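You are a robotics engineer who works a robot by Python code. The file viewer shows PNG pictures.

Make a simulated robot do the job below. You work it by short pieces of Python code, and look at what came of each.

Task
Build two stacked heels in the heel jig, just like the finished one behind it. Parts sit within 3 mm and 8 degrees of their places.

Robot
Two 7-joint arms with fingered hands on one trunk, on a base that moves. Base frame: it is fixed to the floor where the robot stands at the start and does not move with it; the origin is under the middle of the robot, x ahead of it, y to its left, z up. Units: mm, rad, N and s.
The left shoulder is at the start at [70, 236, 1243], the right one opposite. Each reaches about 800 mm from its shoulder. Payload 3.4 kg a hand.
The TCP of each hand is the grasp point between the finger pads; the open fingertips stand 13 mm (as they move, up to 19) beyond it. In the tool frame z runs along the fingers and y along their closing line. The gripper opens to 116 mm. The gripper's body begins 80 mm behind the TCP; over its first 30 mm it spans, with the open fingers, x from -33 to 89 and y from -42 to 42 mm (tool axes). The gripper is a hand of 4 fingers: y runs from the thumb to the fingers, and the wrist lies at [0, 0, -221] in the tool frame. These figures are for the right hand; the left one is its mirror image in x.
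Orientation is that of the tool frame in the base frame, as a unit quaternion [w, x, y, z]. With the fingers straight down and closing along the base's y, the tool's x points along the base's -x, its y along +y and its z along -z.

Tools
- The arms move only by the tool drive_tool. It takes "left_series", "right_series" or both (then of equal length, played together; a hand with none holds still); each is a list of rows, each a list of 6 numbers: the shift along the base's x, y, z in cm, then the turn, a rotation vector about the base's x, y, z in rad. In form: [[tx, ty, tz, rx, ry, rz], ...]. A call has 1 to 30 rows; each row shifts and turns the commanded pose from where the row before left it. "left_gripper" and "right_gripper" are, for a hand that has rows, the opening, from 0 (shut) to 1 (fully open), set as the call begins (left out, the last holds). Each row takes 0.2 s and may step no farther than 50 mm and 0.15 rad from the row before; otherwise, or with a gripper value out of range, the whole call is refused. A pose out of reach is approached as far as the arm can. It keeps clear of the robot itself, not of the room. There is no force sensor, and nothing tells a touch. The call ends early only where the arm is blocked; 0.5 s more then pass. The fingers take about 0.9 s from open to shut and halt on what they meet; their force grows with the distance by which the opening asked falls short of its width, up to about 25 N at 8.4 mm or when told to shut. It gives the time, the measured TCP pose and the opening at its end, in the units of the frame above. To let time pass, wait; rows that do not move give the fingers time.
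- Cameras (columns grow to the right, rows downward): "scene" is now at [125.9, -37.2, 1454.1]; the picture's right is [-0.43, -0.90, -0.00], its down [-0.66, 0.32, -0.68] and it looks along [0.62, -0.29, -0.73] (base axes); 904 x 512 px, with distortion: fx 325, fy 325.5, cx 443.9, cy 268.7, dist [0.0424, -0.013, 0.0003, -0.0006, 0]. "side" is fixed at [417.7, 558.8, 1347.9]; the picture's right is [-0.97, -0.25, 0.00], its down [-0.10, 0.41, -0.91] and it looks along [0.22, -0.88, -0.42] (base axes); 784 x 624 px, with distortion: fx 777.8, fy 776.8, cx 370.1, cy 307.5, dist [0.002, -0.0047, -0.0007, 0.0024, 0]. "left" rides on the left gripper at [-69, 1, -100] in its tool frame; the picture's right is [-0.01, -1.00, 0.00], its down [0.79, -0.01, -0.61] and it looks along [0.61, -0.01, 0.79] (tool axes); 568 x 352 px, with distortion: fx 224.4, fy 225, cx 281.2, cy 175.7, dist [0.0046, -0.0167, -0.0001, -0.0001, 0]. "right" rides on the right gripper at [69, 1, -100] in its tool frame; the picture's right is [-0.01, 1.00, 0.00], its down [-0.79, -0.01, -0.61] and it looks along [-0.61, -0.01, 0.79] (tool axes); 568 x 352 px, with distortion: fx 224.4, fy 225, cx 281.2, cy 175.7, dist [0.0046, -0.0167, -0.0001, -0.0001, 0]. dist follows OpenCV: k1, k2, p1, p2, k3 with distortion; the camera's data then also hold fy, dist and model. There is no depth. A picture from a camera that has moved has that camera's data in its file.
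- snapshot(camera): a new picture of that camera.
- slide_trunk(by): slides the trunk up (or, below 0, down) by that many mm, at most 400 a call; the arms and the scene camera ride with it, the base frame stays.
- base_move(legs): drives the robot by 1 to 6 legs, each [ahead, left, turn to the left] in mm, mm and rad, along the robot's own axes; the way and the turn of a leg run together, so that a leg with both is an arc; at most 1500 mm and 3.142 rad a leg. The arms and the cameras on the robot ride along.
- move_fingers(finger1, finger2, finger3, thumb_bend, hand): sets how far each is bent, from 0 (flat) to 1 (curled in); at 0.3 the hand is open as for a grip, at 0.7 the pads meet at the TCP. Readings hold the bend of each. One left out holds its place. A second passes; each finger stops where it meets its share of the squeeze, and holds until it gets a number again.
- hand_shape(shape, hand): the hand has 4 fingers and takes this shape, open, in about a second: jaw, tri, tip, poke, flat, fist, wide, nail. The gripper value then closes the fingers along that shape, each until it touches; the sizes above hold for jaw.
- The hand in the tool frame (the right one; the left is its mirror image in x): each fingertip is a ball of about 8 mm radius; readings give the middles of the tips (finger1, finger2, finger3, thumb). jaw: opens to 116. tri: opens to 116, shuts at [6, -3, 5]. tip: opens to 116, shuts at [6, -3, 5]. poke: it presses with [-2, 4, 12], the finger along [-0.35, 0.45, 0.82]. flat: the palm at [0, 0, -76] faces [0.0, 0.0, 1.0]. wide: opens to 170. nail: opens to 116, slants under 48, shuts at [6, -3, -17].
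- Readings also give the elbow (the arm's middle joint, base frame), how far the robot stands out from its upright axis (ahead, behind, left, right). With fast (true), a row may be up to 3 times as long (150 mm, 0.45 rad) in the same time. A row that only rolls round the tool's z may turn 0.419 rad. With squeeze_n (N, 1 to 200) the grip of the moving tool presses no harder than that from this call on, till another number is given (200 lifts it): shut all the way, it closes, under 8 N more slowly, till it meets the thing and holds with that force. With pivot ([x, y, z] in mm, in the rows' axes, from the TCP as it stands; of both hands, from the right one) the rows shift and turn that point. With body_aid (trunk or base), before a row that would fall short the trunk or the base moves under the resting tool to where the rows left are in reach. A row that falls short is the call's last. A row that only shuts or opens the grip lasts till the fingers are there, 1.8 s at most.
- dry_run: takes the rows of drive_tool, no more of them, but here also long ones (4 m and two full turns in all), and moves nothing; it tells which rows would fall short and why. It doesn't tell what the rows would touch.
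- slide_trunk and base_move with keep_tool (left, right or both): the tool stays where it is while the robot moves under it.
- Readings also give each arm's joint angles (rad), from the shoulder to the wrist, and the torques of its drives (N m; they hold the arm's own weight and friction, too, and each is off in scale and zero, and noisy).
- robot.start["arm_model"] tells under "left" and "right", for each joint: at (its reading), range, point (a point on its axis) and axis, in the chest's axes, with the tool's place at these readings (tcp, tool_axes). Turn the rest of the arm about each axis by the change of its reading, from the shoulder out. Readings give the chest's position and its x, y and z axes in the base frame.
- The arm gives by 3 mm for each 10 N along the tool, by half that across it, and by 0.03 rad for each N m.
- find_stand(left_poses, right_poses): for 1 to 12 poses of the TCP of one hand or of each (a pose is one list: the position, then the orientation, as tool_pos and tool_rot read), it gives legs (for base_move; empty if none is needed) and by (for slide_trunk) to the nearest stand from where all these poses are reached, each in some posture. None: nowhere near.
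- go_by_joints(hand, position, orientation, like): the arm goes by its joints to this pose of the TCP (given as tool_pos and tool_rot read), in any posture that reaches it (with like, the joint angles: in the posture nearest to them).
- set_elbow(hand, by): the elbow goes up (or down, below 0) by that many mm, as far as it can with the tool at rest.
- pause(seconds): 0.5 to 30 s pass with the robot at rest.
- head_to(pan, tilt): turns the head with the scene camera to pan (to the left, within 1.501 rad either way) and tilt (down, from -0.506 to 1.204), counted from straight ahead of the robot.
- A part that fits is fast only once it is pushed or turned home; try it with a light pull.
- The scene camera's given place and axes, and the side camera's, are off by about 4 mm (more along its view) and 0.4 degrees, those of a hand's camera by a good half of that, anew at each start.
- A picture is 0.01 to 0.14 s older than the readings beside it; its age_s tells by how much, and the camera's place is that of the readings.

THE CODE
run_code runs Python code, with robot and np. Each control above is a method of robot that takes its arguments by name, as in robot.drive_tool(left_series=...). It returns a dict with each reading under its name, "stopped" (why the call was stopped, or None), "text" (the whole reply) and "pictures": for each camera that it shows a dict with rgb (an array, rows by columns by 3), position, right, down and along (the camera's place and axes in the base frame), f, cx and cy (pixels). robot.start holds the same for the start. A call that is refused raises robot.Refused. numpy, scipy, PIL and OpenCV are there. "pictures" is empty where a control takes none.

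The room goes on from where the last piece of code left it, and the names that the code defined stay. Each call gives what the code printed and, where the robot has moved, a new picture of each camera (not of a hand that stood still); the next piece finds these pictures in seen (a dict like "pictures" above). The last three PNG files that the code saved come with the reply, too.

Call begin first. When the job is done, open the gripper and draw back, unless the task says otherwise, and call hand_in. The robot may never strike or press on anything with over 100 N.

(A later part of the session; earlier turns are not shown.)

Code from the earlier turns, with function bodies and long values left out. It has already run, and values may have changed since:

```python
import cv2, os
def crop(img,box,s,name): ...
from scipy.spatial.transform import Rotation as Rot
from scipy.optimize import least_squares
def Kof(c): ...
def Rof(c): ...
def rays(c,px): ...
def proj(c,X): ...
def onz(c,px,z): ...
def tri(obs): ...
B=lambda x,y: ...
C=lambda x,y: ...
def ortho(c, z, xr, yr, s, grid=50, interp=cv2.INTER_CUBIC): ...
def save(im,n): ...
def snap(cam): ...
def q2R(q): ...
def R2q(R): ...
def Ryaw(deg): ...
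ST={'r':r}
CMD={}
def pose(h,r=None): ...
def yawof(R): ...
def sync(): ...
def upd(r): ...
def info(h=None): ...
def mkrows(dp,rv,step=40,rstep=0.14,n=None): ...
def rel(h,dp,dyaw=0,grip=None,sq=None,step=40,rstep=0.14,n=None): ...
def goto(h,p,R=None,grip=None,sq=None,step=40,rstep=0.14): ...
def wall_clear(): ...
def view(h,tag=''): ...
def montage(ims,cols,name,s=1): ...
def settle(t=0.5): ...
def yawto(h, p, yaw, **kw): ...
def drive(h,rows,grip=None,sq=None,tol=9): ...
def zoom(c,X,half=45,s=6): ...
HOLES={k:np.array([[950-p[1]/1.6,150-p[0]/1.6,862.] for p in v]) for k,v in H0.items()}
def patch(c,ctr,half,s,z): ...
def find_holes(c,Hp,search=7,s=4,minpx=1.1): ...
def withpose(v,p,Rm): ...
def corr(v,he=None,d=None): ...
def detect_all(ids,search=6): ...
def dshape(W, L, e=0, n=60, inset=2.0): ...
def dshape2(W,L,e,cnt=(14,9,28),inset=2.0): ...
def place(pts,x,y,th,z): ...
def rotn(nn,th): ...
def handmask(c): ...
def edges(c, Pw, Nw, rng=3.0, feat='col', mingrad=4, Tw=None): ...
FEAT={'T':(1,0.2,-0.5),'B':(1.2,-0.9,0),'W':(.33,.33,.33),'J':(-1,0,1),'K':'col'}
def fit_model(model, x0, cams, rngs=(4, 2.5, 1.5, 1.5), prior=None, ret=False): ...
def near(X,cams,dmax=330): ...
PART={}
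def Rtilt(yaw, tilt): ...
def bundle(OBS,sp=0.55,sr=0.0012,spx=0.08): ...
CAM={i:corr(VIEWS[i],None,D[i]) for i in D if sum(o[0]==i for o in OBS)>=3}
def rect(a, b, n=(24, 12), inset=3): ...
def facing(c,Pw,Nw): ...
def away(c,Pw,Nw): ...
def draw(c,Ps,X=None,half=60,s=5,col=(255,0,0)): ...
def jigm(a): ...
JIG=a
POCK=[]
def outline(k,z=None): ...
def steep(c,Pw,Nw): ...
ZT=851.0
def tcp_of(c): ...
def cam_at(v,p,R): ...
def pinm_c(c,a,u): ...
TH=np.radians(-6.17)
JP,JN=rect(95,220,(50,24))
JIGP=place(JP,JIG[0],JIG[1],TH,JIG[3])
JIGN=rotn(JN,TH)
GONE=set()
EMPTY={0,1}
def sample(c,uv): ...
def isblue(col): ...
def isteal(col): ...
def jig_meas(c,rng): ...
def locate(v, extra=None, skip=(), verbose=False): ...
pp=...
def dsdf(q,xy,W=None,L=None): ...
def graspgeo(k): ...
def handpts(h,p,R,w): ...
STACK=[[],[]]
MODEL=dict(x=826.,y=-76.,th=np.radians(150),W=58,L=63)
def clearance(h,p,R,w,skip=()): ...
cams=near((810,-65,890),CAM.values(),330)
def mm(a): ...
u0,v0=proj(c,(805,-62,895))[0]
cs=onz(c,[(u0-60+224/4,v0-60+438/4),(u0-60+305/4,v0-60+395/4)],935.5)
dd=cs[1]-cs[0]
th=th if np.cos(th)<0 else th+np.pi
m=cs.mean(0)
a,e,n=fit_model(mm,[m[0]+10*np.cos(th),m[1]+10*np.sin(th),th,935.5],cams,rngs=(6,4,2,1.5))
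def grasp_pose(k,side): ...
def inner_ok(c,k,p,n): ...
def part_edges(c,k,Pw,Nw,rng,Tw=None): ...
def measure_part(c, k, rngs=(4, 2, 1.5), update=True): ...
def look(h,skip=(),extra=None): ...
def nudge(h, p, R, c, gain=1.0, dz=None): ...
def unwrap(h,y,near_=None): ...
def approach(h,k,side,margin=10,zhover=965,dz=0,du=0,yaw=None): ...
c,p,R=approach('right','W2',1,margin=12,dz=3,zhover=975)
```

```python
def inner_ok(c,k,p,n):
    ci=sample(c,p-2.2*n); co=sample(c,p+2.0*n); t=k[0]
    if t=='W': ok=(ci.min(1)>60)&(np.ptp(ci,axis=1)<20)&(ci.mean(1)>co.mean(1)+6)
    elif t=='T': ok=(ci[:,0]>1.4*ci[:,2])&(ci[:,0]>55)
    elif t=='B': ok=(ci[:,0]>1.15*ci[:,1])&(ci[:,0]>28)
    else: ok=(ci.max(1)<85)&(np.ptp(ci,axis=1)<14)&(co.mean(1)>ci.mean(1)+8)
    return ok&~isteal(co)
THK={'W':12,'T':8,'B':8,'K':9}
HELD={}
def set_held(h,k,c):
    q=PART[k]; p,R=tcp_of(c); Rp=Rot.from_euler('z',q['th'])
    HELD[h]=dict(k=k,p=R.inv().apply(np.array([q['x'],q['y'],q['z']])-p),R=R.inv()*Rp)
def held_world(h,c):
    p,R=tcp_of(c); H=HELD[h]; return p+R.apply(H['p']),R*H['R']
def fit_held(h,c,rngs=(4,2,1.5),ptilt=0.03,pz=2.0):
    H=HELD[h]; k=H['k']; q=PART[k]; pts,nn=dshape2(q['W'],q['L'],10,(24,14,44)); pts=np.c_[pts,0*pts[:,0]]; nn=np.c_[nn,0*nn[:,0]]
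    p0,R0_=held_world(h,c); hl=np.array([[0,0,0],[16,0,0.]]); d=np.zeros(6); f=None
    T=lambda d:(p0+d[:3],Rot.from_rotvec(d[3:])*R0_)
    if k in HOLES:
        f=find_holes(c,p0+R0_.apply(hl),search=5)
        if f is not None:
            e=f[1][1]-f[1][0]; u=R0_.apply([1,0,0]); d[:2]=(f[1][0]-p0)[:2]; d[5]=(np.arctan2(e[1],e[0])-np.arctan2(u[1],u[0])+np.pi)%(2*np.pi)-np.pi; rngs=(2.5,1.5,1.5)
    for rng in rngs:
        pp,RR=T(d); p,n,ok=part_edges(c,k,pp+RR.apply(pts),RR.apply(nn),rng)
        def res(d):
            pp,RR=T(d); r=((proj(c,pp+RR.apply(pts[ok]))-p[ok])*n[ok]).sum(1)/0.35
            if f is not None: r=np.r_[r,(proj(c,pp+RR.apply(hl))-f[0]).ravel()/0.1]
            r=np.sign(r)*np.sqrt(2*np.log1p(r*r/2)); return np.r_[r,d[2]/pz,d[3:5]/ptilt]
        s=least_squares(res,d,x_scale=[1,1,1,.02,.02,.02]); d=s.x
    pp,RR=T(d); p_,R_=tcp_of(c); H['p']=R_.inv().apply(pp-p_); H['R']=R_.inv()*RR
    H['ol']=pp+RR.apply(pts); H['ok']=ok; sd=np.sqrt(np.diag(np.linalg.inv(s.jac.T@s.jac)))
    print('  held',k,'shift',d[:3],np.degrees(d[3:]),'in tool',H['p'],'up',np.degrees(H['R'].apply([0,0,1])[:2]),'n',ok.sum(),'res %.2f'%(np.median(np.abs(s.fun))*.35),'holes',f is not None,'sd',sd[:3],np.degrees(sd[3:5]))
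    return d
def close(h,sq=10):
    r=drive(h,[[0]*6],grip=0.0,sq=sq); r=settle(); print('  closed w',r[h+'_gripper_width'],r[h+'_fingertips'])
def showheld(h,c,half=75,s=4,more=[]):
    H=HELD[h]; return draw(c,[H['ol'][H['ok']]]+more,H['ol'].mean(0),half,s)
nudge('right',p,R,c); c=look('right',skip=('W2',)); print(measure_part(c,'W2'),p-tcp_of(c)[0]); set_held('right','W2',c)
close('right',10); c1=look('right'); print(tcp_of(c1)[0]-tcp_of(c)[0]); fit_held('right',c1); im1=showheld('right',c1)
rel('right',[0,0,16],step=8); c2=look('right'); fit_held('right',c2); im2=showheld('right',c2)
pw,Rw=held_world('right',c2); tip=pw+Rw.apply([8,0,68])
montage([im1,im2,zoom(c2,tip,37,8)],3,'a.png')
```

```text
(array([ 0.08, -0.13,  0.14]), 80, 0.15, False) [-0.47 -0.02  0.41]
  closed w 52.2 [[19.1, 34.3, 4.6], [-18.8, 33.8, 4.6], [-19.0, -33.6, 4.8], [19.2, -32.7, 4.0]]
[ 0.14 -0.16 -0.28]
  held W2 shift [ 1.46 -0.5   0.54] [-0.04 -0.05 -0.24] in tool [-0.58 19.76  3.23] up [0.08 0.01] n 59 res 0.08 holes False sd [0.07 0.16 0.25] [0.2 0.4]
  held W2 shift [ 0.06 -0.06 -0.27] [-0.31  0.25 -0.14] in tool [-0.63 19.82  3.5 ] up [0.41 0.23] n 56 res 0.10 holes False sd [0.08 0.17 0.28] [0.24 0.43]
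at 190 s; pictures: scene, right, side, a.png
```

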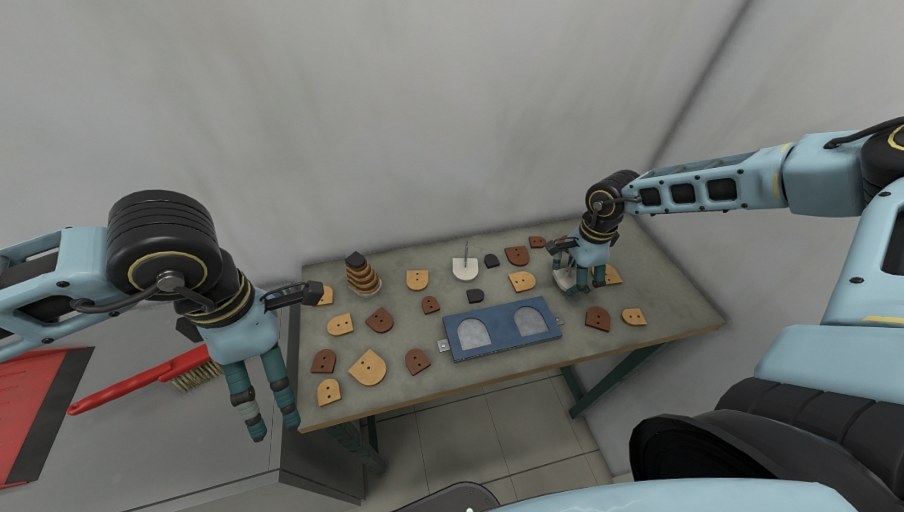

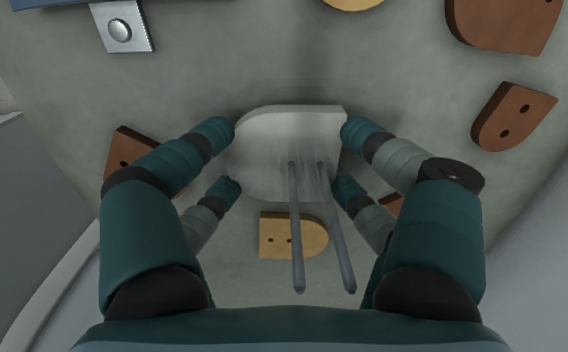

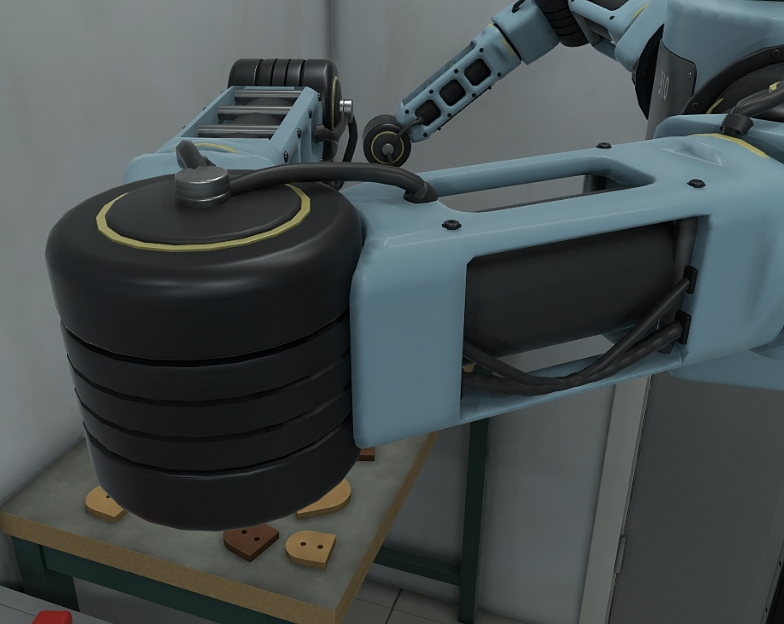

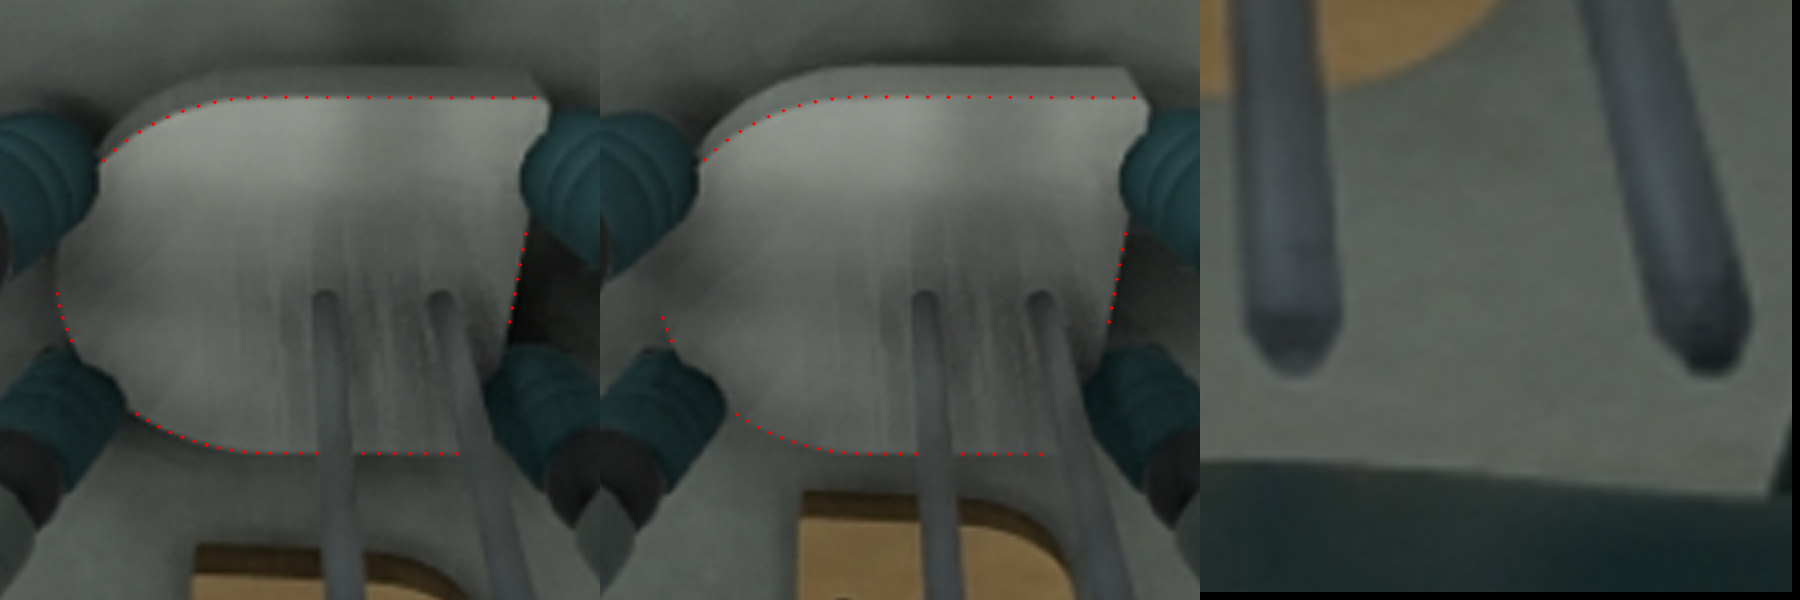

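```python
UJ=np.array([np.cos(TH),np.sin(TH),0]); VJ=np.array([-np.sin(TH),np.cos(TH),0])
SEAT=[np.array([JIG[0],JIG[1],0])-21.5*UJ+s*60*VJ for s in (1,-1)]
def tool_for(h,pw,th,level=True):
    H=HELD[h]; R=Rot.from_euler('z',th)*H['R'].inv()
    if not level: R=Ryaw(yawof(R))
    return np.array(pw)-R.apply(H['p']),R
def held_err(h,c,pw,th):
    p,R=held_world(h,c); u=R.apply([1,0,0]); return np.array(pw)-p,np.degrees((th-np.arctan2(u[1],u[0])+np.pi)%(2*np.pi)-np.pi)
def servo(h,pw,th,tol=0.3,ztol=0.8,atol=0.4,nmax=10,level=False,extra=None,lever=8):
    for it in range(nmax):
        c=look(h,extra=extra); e,a=held_err(h,c,pw,th); em=e[:2]+np.radians(a)*lever*np.array([-np.sin(th),np.cos(th)])
        print('   servo',e,round(a,2),c['n'])
        if np.linalg.norm(em)<tol and abs(e[2])<ztol and abs(a)<atol: return c,True
        p,R=tool_for(h,pw,th,level); nudge(h,p,R,c,gain=1.0 if np.linalg.norm(e)>1.5 else 0.85)
    return c,False
GONE.add('W2')
rel('right',[0,0,60],step=20); info('right')
p,R=tool_for('right',SEAT[1]+[0,0,925],TH,False); print(p,yawof(R))
yawto('right',[p[0],p[1],945],unwrap('right',yawof(R))); goto('right',p,R)
c=look('right'); fit_held('right',c); print(c['n'],c['sd'],held_err('right',c,SEAT[1]+[0,0,925],TH))
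EMPTY={0}
p,R=tool_for('right',SEAT[1]+[0,0,888],TH,False); nudge('right',p,R,c)
c=look('right'); fit_held('right',c)
c,ok=servo('right',SEAT[1]+[0,0,866.5+12+2],TH,tol=0.3,atol=0.3,lever=21); print(ok,c['sd'])
fit_held('right',c); print(held_err('right',c,SEAT[1]+[0,0,866.5+12+2],TH))
save(draw(c,[HELD['right']['ol'],jig_meas(c,1.5)[0],place(dshape2(59.4,64.2,10.6)[0],*SEAT[1][:2],TH,866.4)],s=2.5),'a.png')
```

```text
right [ 660.9 -492.8  945.2] yaw -96.9 z-axis [0.003, 0.003, -1.0] w 51.7 elbow [388.1, -542.3, 1306.7] q [-0.72  1.93  0.29  1.74 -1.36  1.08 -2.73]
base [229.9, -50.3, 0.001] out [498.0, 263.0, 469.0, 558.0] chest [232.6, -54.9, 1245.6] t 190.9
[ 603.48 -362.28  928.5 ] 84.53996480988202
  held W2 shift [-0.67 -1.32  1.79] [-0.84  0.23  0.82] in tool [ 0.75 20.35  1.71] up [-0.44  0.08] n 33 res 0.13 holes False sd [0.21 0.27 0.5 ] [0.49 0.63]
(2, [103]) [0.14 0.13 0.13 0.   0.   0.  ] (array([ 2.81,  2.48, -1.47]), np.float64(-0.6030643149546225))
  held W2 shift [ 0.63  0.84 -1.49] [ 0.92 -0.23 -0.12] in tool [-0.15 19.81  3.21] up [0.49 0.22] n 58 res 0.14 holes False sd [0.07 0.2  0.28] [0.21 0.49]
   servo [-0.82  1.   -6.47] -0.06 (1, [101])
   servo [ 0.55 -0.53 -0.62] -0.06 (1, [106])
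   servo [-0.56  0.02  0.27] -0.08 (1, [102])
   servo [ 0.12 -0.37  0.32] 0.43 (1, [105])
   servo [ 1.   -0.24  0.8 ] -0.11 (1, [108])
   servo [ 0.    0.3  -0.41] -0.07 (1, [104])
True [0.15 0.11 0.11 0.   0.   0.  ]
  held W2 shift [ 0.16 -0.21  0.53] [-0.43  0.98  0.8 ] in tool [ 0.04 19.63  2.68] up [-0.03 -0.72] n 55 res 0.13 holes False sd [0.07 0.18 0.28] [0.22 0.44]
(array([-0.15,  0.51, -0.94]), np.float64(-0.8709265900418681))
at 205 s; pictures: scene, right, side, a.png
```

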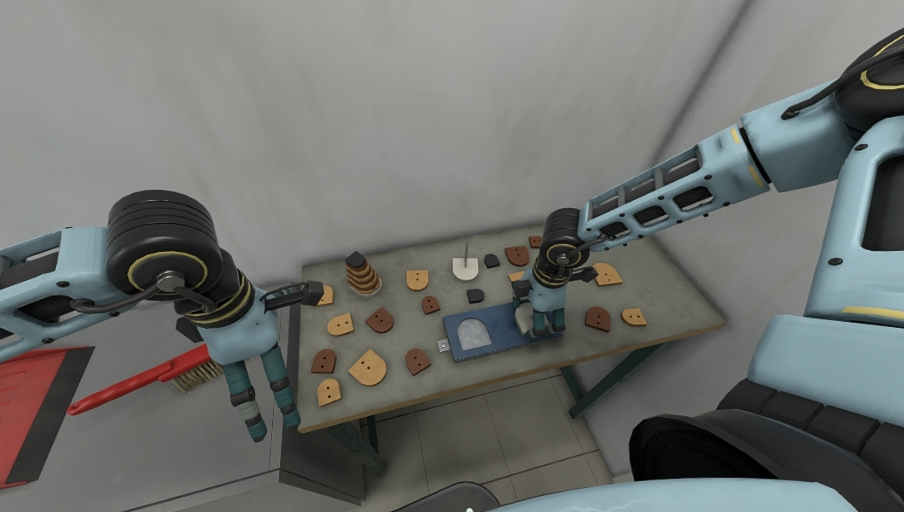

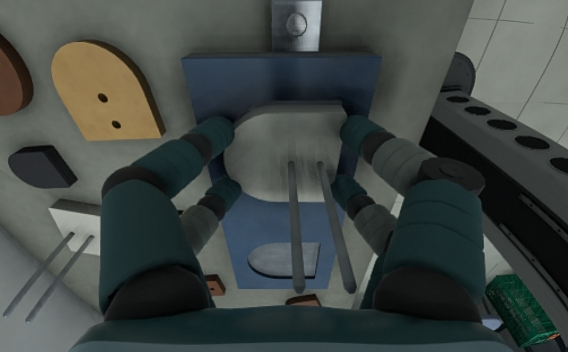

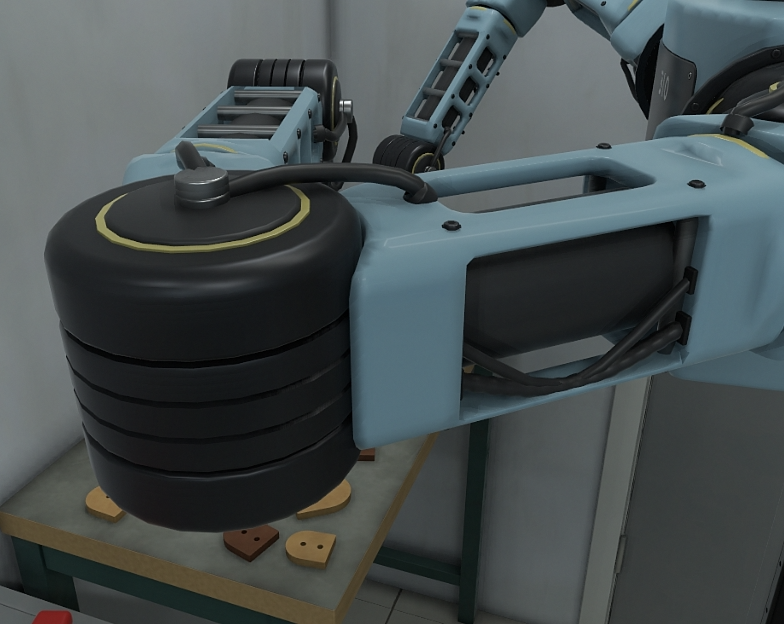

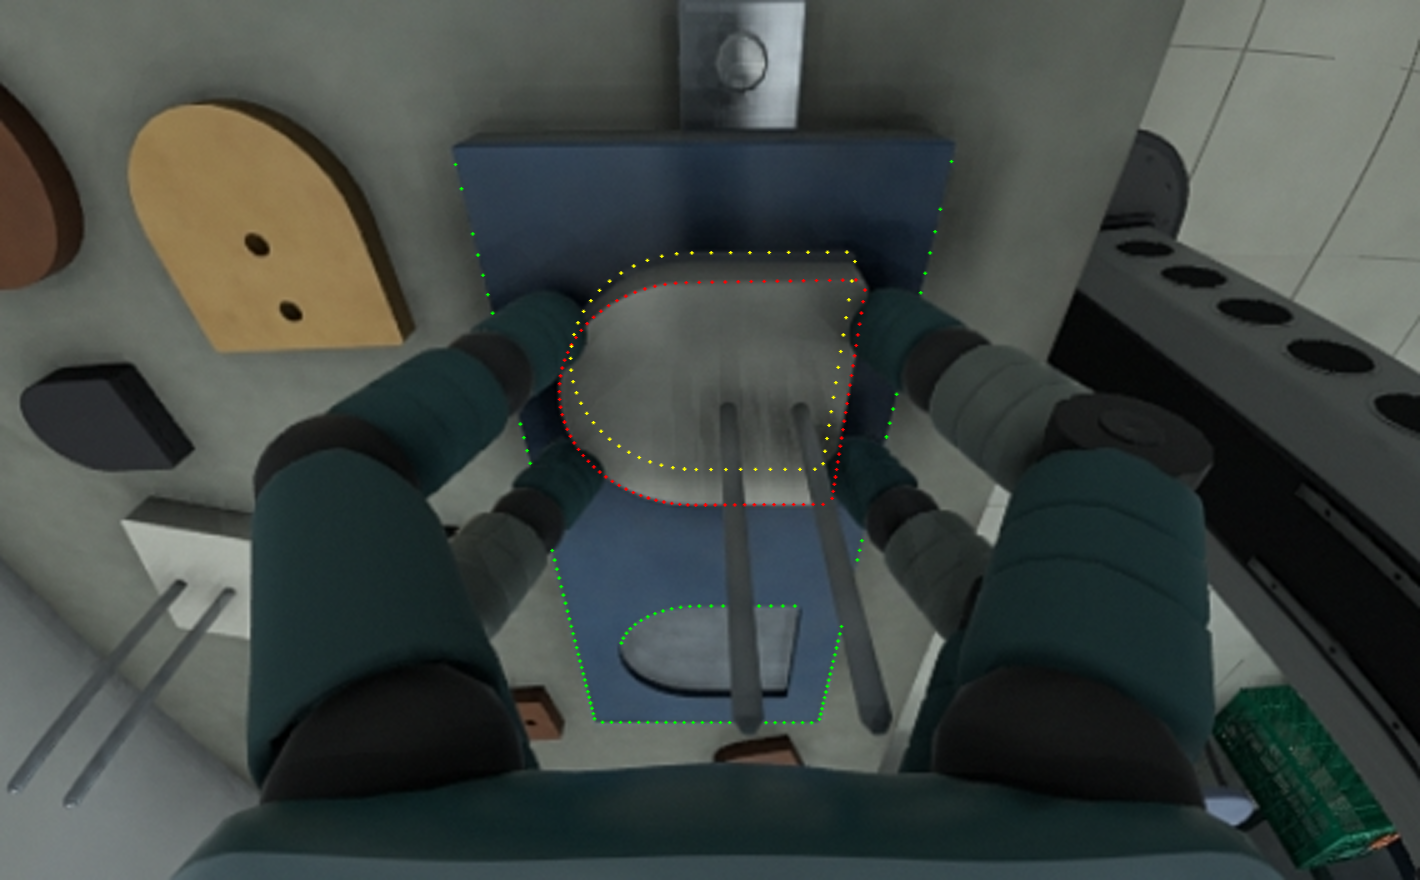

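```python
def pin_pts(c,p,R,z0,z1,n=24,rad=1.95):
    Pw=[];Nw=[];loc=[]; ax=R.apply([0,0,1])
    for u in (0,16):
        f=p+R.apply([u,0,0]); nn=np.cross(ax,f-c['position']); nn/=np.linalg.norm(nn)
        for s in (1,-1):
            for z in np.linspace(z0,z1,n): Pw.append(f+z*ax+s*rad*nn); Nw.append(s*nn)
    return np.array(Pw),np.array(Nw),np.tile(ax,(len(Pw),1))
def pin_edges(c,p,R,z0,z1,rng,n=24):
    Pw,Nw,Tw=pin_pts(c,p,R,z0,z1,n); e,nn,ok=edges(c,Pw,Nw,rng,'col',2.5,Tw=Tw)
    ctr=proj(c,Pw-1.95*Nw); col=sample(c,ctr); ok&=(np.ptp(col,axis=1)<22)&(col[:,2]>=col[:,0]-3)&~isteal(col)
    o=ok.reshape(2,2,n); o[:]=o.all(1,keepdims=True); return e,nn,o.ravel()
def fit_held(h,c,rngs=(4,2,1.5),ptilt=0.03,pz=2.0,quiet=False):
    H=HELD[h]; k=H['k']; q=PART[k]; pts,nn=dshape2(q['W'],q['L'],10,(24,14,44)); pts=np.c_[pts,0*pts[:,0]]; nn=np.c_[nn,0*nn[:,0]]
    p0,R0_=held_world(h,c); hl=np.array([[0,0,0],[16,0,0.]]); d=np.zeros(6); f=None
    T=lambda d:(p0+d[:3],Rot.from_rotvec(d[3:])*R0_)
    if k in HOLES:
        f=find_holes(c,p0+R0_.apply(hl),search=5)
        if f is not None:
            e=f[1][1]-f[1][0]; u=R0_.apply([1,0,0]); d[:2]=(f[1][0]-p0)[:2]; d[5]=(np.arctan2(e[1],e[0])-np.arctan2(u[1],u[0])+np.pi)%(2*np.pi)-np.pi; rngs=(2.5,1.5,1.5)
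    for rng in rngs:
        pp,RR=T(d); p,n,ok=part_edges(c,k,pp+RR.apply(pts),RR.apply(nn),rng)
        if k[0]=='W': pe,pn,pk=pin_edges(c,pp,RR,3,65,rng)
        def res(d):
            pp,RR=T(d); r=((proj(c,pp+RR.apply(pts[ok]))-p[ok])*n[ok]).sum(1)/0.35
            if f is not None: r=np.r_[r,(proj(c,pp+RR.apply(hl))-f[0]).ravel()/0.1]
            if k[0]=='W': r=np.r_[r,((proj(c,pin_pts(c,pp,RR,3,65)[0][pk])-pe[pk])*pn[pk]).sum(1)/0.35]
            r=np.sign(r)*np.sqrt(2*np.log1p(r*r/2)); return np.r_[r,d[2]/pz,d[3:5]/ptilt]
        s=least_squares(res,d,x_scale=[1,1,1,.02,.02,.02]); d=s.x
    pp,RR=T(d); p_,R_=tcp_of(c); H['p']=R_.inv().apply(pp-p_); H['R']=R_.inv()*RR
    H['ol']=pp+RR.apply(pts); H['ok']=ok; H['holes']=None if f is None else f[0]; sd=np.sqrt(np.diag(np.linalg.inv(s.jac.T@s.jac)))
    if not quiet: print('  held',k,'shift',d[:3],np.degrees(d[3:]),'in tool',H['p'],'u',np.degrees(H['R'].apply([1,0,0])[0]).round(2),'up',np.degrees(H['R'].apply([0,0,1])[:2]),'n',ok.sum(),'res %.2f'%(np.median(np.abs(s.fun))*.35),'holes',f is not None,'sd',sd[:3],np.degrees(sd[3:5]))
    return d
for cc in (c1,c2,c): fit_held('right',cc)
c,ok=servo('right',SEAT[1]+[0,0,866.5+12+1.5],TH,tol=0.3,atol=0.3,lever=21); print(ok)
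rel('right',[0,0,-3.5]); c=look('right'); fit_held('right',c); print(held_err('right',c,SEAT[1]+[0,0,875],TH),ST['r']['right_fingertips'])
save(draw(c,[HELD['right']['ol'],jig_meas(c,1.5)[0],place(dshape2(59.4,64.2,10.6)[0],*SEAT[1][:2],TH,866.4)],HELD['right']['ol'].mean(0),90,5),'a.png')
```

```text
held W2 shift [ 0.03 -0.69 -0.67] [-0.02  0.97 -1.52] in tool [-0.64 19.75  3.35] u 0.73 up [0.11 0.24] n 59 res 0.11 holes False sd [0.03 0.11 0.16] [0.18 0.04]
  held W2 shift [ 0.01  0.05 -0.06] [-0.11 -0.01  0.  ] in tool [-0.59 19.75  3.41] u 0.73 up [0.22 0.22] n 56 res 0.13 holes False sd [0.03 0.12 0.18] [0.19 0.04]
  held W2 shift [ 0.01 -0.26  0.28] [-0.22  0.07  0.5 ] in tool [-0.34 19.71  3.13] u 0.23 up [-0.01  0.17] n 58 res 0.11 holes False sd [0.03 0.12 0.16] [0.18 0.04]
   servo [-0.12  0.11 -0.98] 0.14 (1, [103])
   servo [-0.14  0.13 -0.99] 0.14 (1, [104])
   servo [-0.17  0.31  0.59] 0.17 (1, [103])
   servo [ 0.49  0.21 -0.41] 0.14 (1, [103])
   servo [0.4  0.49 0.44] -0.37 (1, [104])
   servo [-0.02 -0.33  0.11] 0.13 (1, [106])
True
  held W2 shift [0.04 0.06 0.2 ] [ 0.94  0.08 -0.43] in tool [-0.4  19.67  2.93] u 0.65 up [ 0.92 -0.01] n 52 res 0.11 holes False sd [0.03 0.15 0.22] [0.24 0.05]
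(array([-0.29, -0.33, -2.23]), np.float64(0.5696670441113637)) [[19.1, 34.3, 4.6], [-19.3, 34.0, 5.0], [-18.9, -33.8, 4.5], [18.8, -32.2, 4.6]]
at 212 s; pictures: scene, right, side, a.png
```

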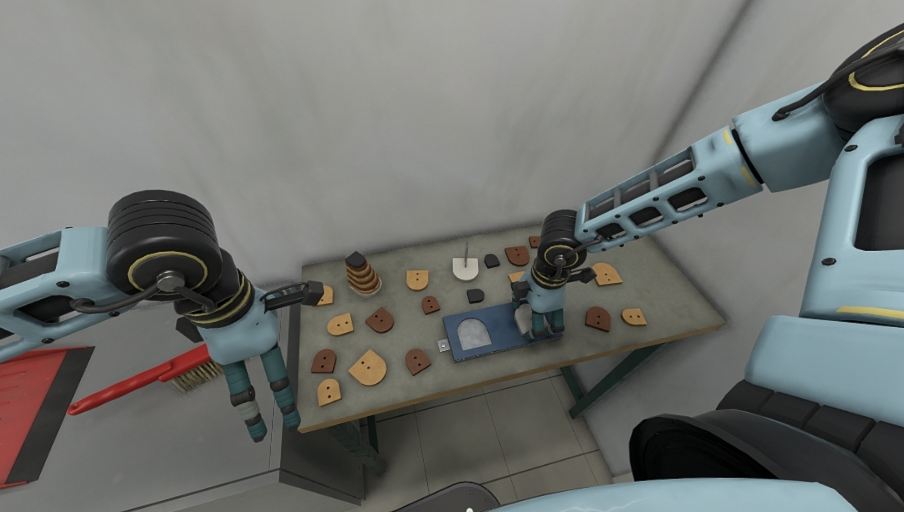

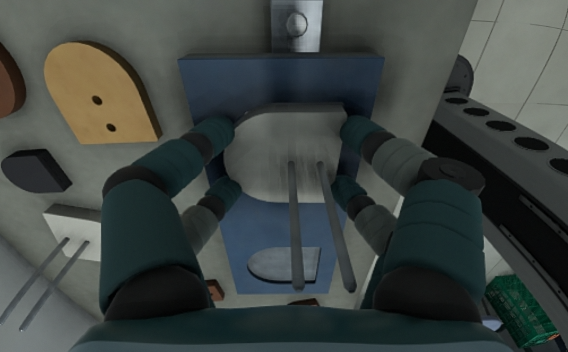

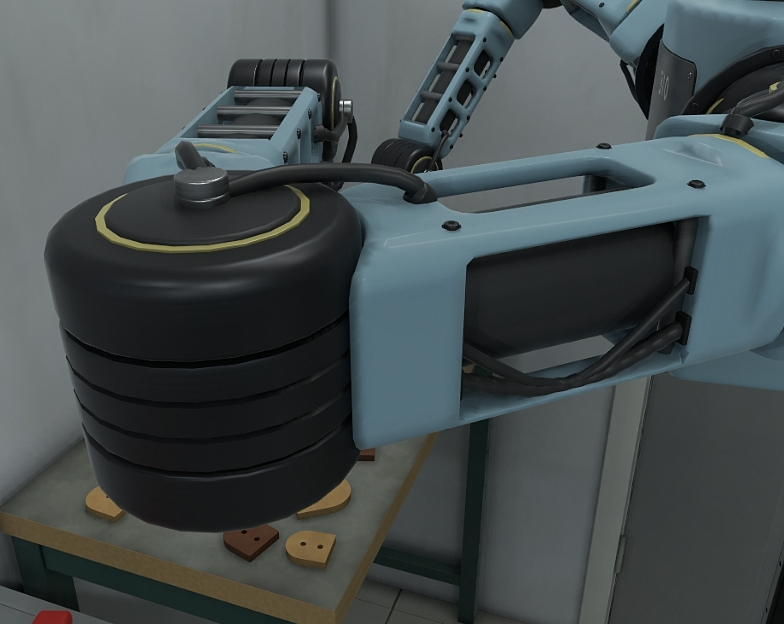

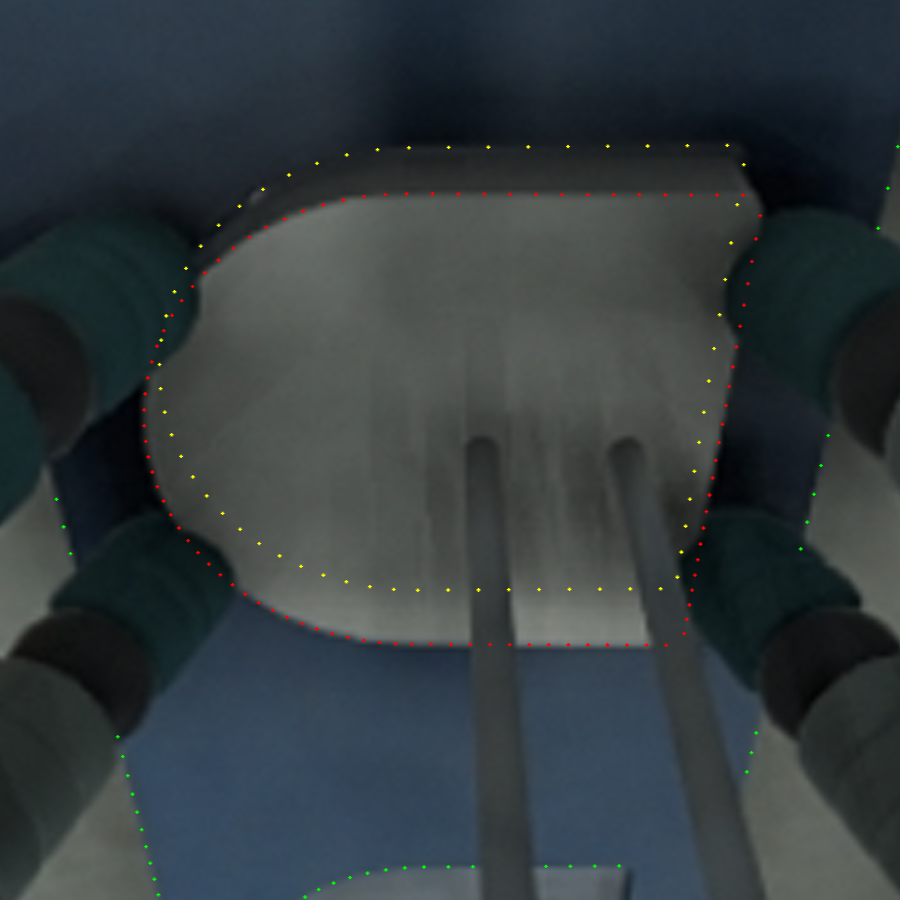

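```python
rel('right',[0,0,-1.0]); c=look('right'); fit_held('right',c); print(held_err('right',c,SEAT[1]+[0,0,875],TH))
drive('right',[[0]*6]*3,grip=70/116); c=look('right'); fit_held('right',c,rngs=(6,4,2,1.5)); print(held_err('right',c,SEAT[1]+[0,0,875],TH))
ims=[showheld('right',c)]
rel('right',[0,0,25],step=10); HELD['right']['p']=HELD['right']['p']+[0,0,25]
c=look('right'); fit_held('right',c,rngs=(5,3,2,1.5)); print(held_err('right',c,SEAT[1]+[0,0,875],TH)); ims.append(showheld('right',c))
montage(ims,2,'a.png')
```

```text
held W2 shift [-0.12 -0.13  0.05] [-0.03 -0.04  0.03] in tool [-0.26 19.77  2.88] u 0.62 up [0.9  0.04] n 60 res 0.12 holes False sd [0.03 0.1  0.15] [0.17 0.04]
(array([-0.34, -0.42, -1.83]), np.float64(0.5469517738955637))
  held W2 shift [-0.38 -0.37 -1.37] [-0.59 -0.16 -0.47] in tool [ 0.13 20.11  4.26] u 1.09 up [0.33 0.26] n 88 res 0.11 holes False sd [0.02 0.08 0.11] [0.14 0.04]
(array([-0.29, -0.63, -0.21]), np.float64(0.994790953397599))
  held W2 shift [0.49 0.4  1.15] [0.23 0.01 0.04] in tool [-0.31 19.67 28.1 ] u 1.05 up [0.55 0.22] n 89 res 0.11 holes False sd [0.03 0.09 0.14] [0.18 0.04]
(array([-0.26, -0.69, -0.29]), np.float64(0.9783961511033018))
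at 216 s; pictures: scene, right, side, a.png
```

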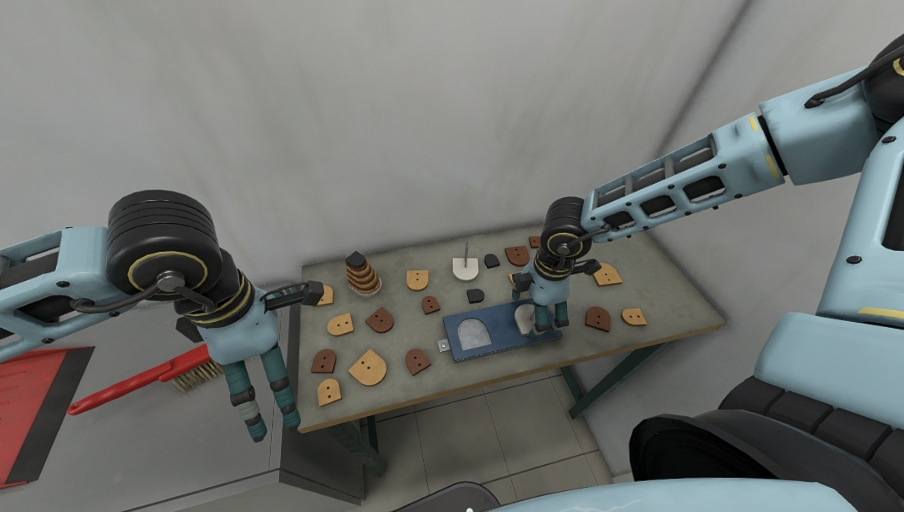

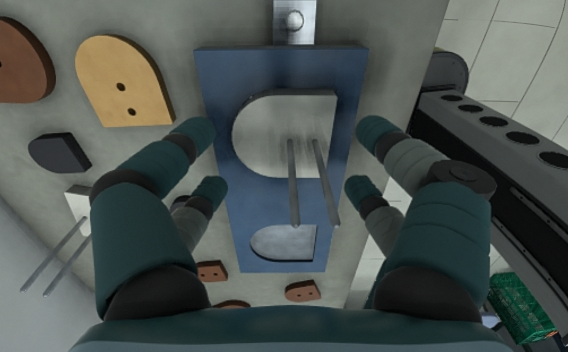

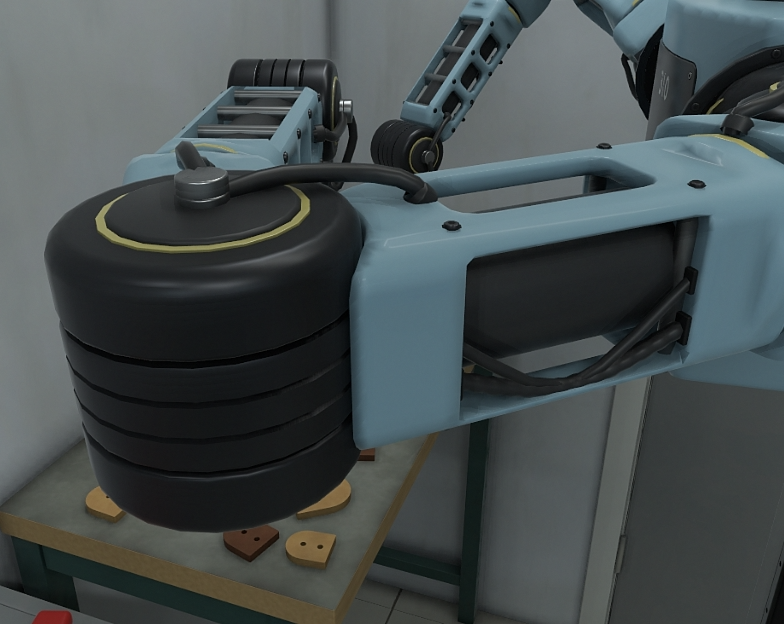

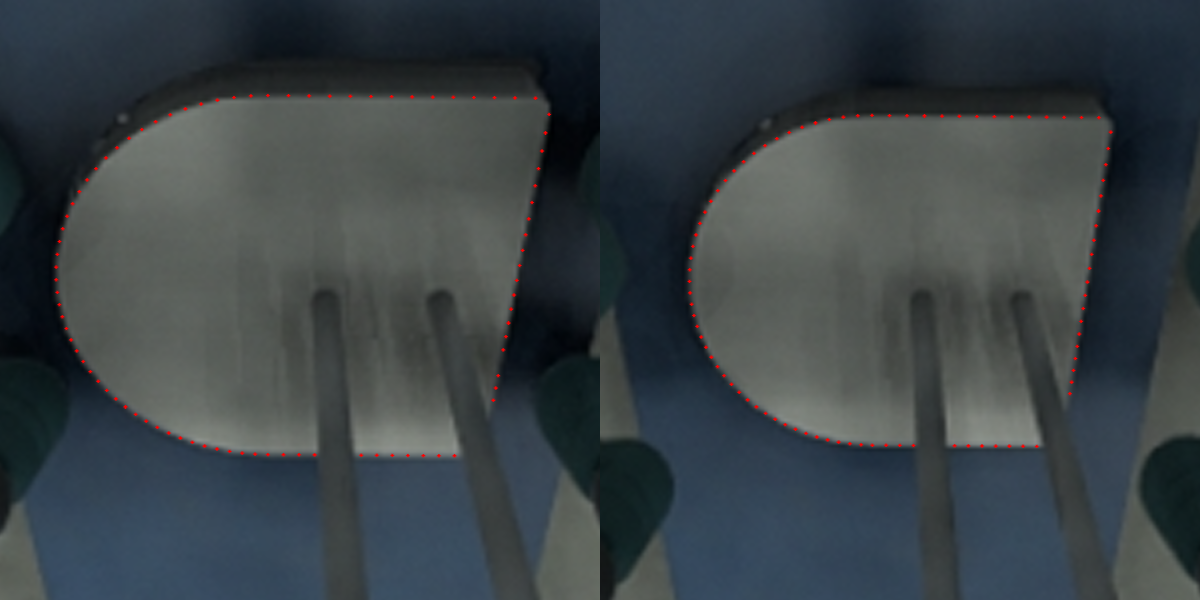

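```python
def commit(h,c,z=None):
    H=HELD[h]; p,R=held_world(h,c); u=R.apply([1,0,0]); PART[H['k']].update(x=p[0],y=p[1],z=z or p[2],th=np.arctan2(u[1],u[0]))
commit('right',c,875.1); STACK[1].append('W2'); print(PART['W2'])
goto('right',[603,-362,1085]); goto('left',[600,90,1110])
def resync():
    settle(0.7); sync(); ST['epoch']+=1
    for h in CMD: CMD[h]=(CMD[h][0],CMD[h][1])
upd(robot.slide_trunk(by=-85)); resync(); info()
goto('right',CMD['right'][0],Ryaw(ST['yaw_right']))
c,p,R=approach('right','W1',1,margin=7,dz=3.3,zhover=985)
save(draw(c,[outline('W1')],s=2),'a.png'); info('right')
```

```text
{'x': np.float64(584.0704824481758), 'y': np.float64(-359.08520420540776), 'th': np.float64(-0.12476304907364279), 'z': 875.1, 'W': 58, 'L': 63, 'e': 10}
left [ 598.9   92.1 1022. ] yaw -90.1 z-axis [-0.001, -0.001, -1.0] w 168.8 elbow [495.3, 373.7, 1183.2] q [ 1.67  0.87 -1.39  2.16 -1.37  1.75 -1.83]
right [ 597.5 -363.  1001.3] yaw 83.8 z-axis [-0.006, -0.005, -1.0] w 71.3 elbow [349.3, -513.3, 1310.6] q [-0.12  2.15  0.15  2.21 -1.09  1.24  0.74]
base [229.9, -50.3, 0.001] out [477.0, 263.0, 491.0, 540.0] chest [232.0, -53.9, 1159.9] t 221.4
right hand would fall short: row 3 (row 3: joint 1, 2 at its end (1 is at the shoulder); short by 7.0 mm and 0.0 rad; another posture of the arm reaches the last pose; with body_aid the robot looks for a place from which the rows are in reach)
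right fingertips at the last pose, as now bent (base frame): [[820.0, -289.0, 878.0], [806.0, -324.0, 878.0], [731.0, -297.0, 878.0], [744.0, -261.0, 878.0]]
Traceback (most recent call last):
  File "code30", line 11, in <module>
    c,p,R=approach('right','W1',1,margin=7,dz=3.3,zhover=985)
          ~~~~~~~~^^^^^^^^^^^^^^^^^^^^^^^^^^^^^^^^^^^^^^^^^^^
  File "code25", line 45, in approach
    e=nudge(h,p+[0,0,zz],Ryaw(y2),c); print(' part moved',m,'loc',c['n'],'nudge',e[0],e[1])
  File "code25", line 34, in nudge
    drive(h,mkrows(dp,rv,step=12)); return dp,np.degrees(rv)
    ~~~~~^^^^^^^^^^^^^^^^^^^^^^^^^
  File "code10", line 9, in drive
    if 'every row is in reach' not in t: print(t); raise RuntimeError('dry run')
                                                   ^^^^^^^^^^^^^^^^^^^^^^^^^^^^^
RuntimeError: dry run
at 228 s; pictures: scene, right, left, side
```

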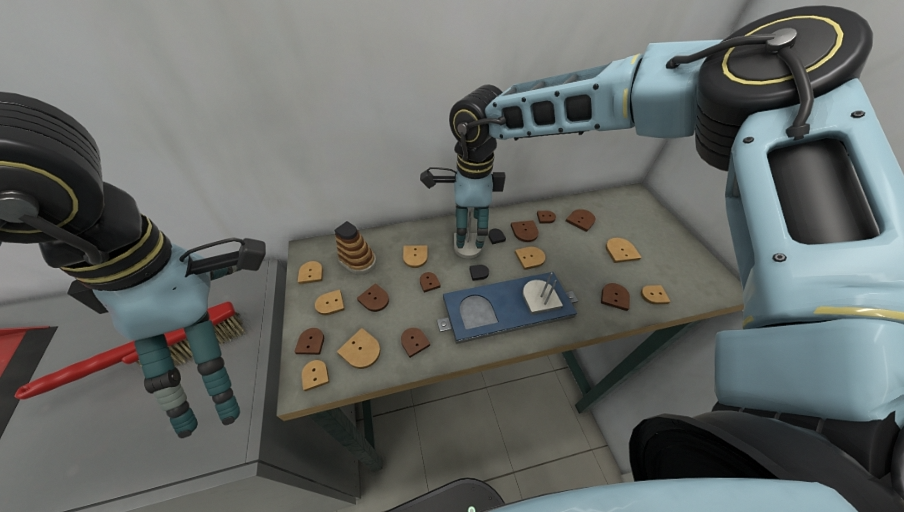

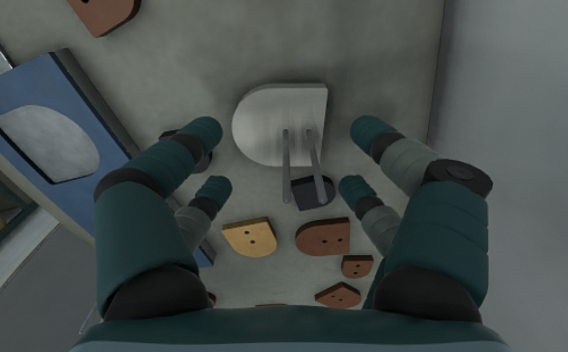

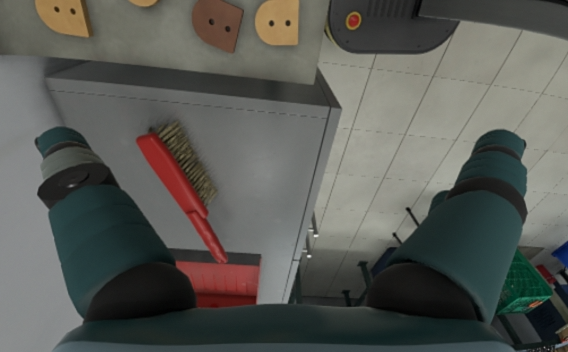

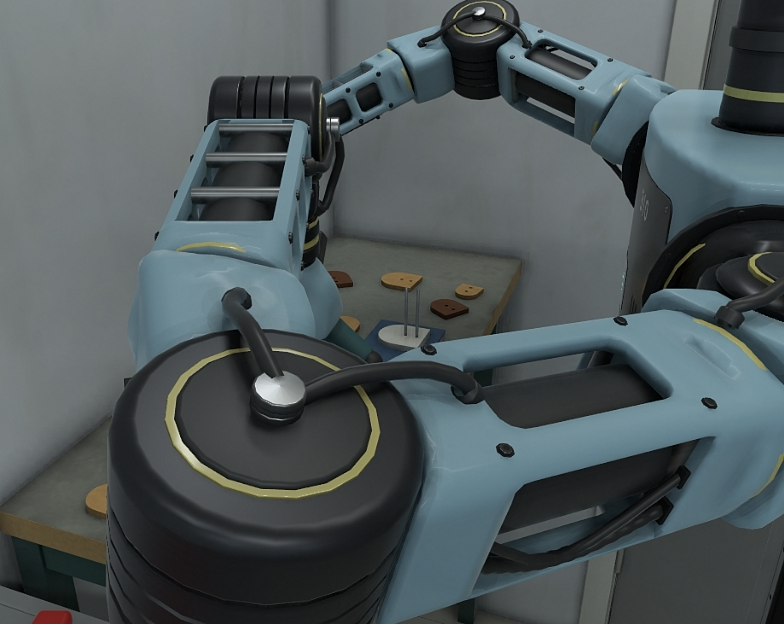

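```python
rel('right',[0,0,100],step=25); yawto('right',[600,-290,1100],130); info('right')
p,R=CMD['right']
try:
    r=upd(robot.go_by_joints(hand='right',position=list(map(float,p)),orientation=R2q(R),like=[1.7,0.9,-1.4,2.1,-1.37,1.75,0.2]))
    print(r['text'][-300:])
except robot.Refused as e: print('refused',e)
resync(); info('right')
```

```text
right [ 602.8 -289.  1098.9] yaw 130.1 z-axis [0.004, -0.002, -1.0] w 64.6 elbow [359.4, -476.7, 1353.2] q [-0.17  2.35  0.51  2.09 -0.79  1.39  0.03]
base [229.9, -50.3, 0.001] out [477.0, 263.0, 492.0, 499.0] chest [232.7, -54.6, 1160.9] t 233.3
516.8, 1182.0]
trunk travel left (down, up): [-667.0, 273.0]
robot x, y, heading: [229.9, -50.3, 0.001]
stands out: [477.0, 263.0, 493.0, 539.0]
chest position: [233.2, -52.7, 1183.8]
chest axes: [[1.0, 0.0018, -0.0025], [-0.0018, 1.0, 0.0003], [0.0025, -0.0003, 1.0]]
head pan, tilt: [-0.349, 0.902]
right [ 600.8 -289.7 1100.6] yaw 129.9 z-axis [-0.002, 0.005, -1.0] w 64.7 elbow [450.8, -519.5, 1181.6] q [ 1.46  1.08 -0.96  2.14 -1.32  2.02  0.41]
base [229.9, -50.3, 0.001] out [477.0, 263.0, 493.0, 539.0] chest [233.0, -52.7, 1183.8] t 237.4
at 237 s; pictures: scene, right, side
```

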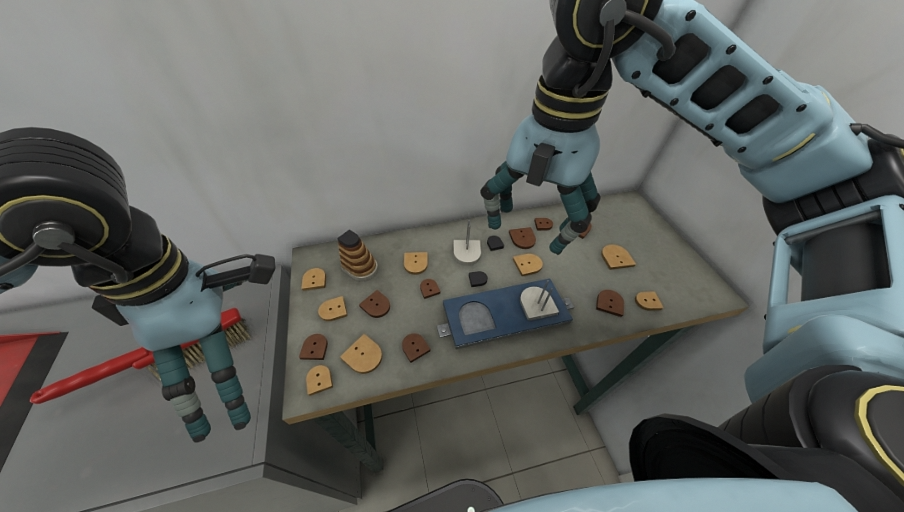

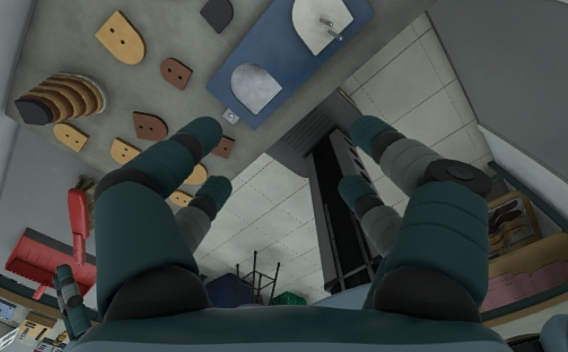

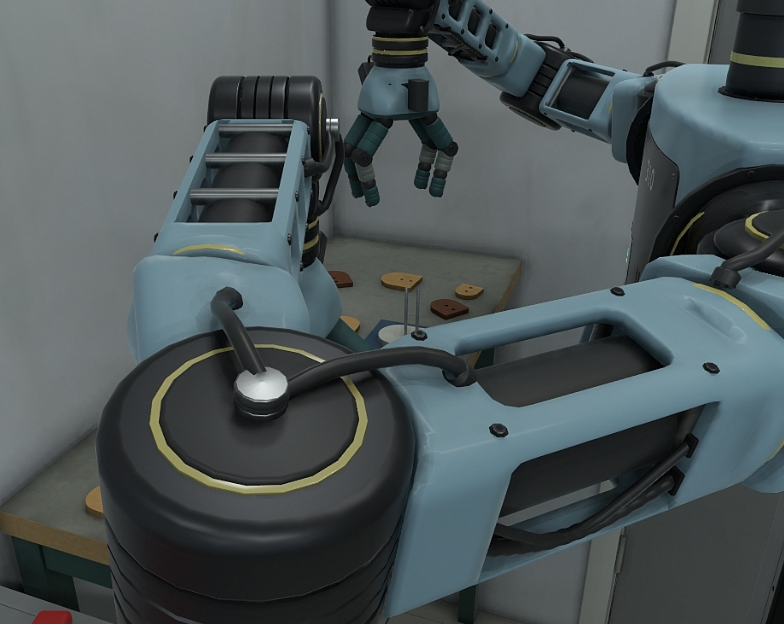

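```python
goto('right',[640,-290,1000],Ryaw(130)); ST['yaw_right']=130
def grab(h,k,c,p,R,sq=10,lift=16):
    nudge(h,p,R,c); c=look(h,skip=(k,)); print('  before close',measure_part(c,k),p-tcp_of(c)[0]); set_held(h,k,c); GONE.add(k)
    close(h,sq); c1=look(h); print('  hand moved',tcp_of(c1)[0]-tcp_of(c)[0]); fit_held(h,c1); im1=showheld(h,c1)
    rel(h,[0,0,lift],step=8); c2=look(h); fit_held(h,c2); im2=showheld(h,c2); return c1,c2,[im1,im2]
c,p,R=approach('right','W1',1,margin=7,dz=3.3,zhover=985); info('right')
if np.linalg.norm((p-tcp_of(c)[0])[:2])<2.5:
    c1,c2,ims=grab('right','W1',c,p,R); montage(ims,2,'a.png')
```

```text
part moved (array([ 0.07, -0.23, -0.04]), 78, 0.09, False) loc (3, [72]) nudge [  5.29  -0.39 -27.4 ] [-0.28  0.09 -0.09]
 part moved (array([ 0.  ,  0.16, -0.  ]), 78, 0.13, False) loc (2, [38]) nudge [-2.38  0.37 -9.57] [-0.24  0.06 -0.15]
 err [-0.55  0.62 -4.54] [ 0.2  -0.18  0.44] (array([ 0.14, -0.21, -0.07]), 80, 0.15, False) w 64.7
right [ 776.4 -292.9  872.1] yaw -110.5 z-axis [-0.002, -0.004, -1.0] w 64.7 elbow [514.1, -452.2, 1095.7] q [ 1.24  0.73 -1.28  1.4  -1.83  1.6  -2.14]
base [229.9, -50.3, 0.001] out [619.0, 263.0, 492.0, 469.0] chest [233.6, -52.7, 1159.8] t 246.6
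  before close (array([ 0.01,  0.1 , -0.03]), 76, 0.18, False) [-0.84 -0.    0.47]
  closed w 51.8 [[18.8, 34.9, 5.1], [-18.8, 34.6, 4.8], [-19.1, -33.5, 5.2], [19.0, -33.8, 4.9]]
  hand moved [ 0.04 -0.02 -0.1 ]
  held W1 shift [ 1.2  -0.84  0.5 ] [-0.14  0.05 -0.52] in tool [-0.74 19.66  3.55] u 0.72 up [-0.11  0.38] n 61 res 0.15 holes False sd [0.04 0.1  0.15] [0.16 0.06]
  held W1 shift [-0.09 -0.15 -0.08] [ 0.06  0.08 -0.34] in tool [-0.92 19.62  3.63] u 1.06 up [-0.14  0.48] n 31 res 0.12 holes False sd [0.06 0.13 0.17] [0.19 0.07]
at 251 s; pictures: scene, right, side, a.png
```

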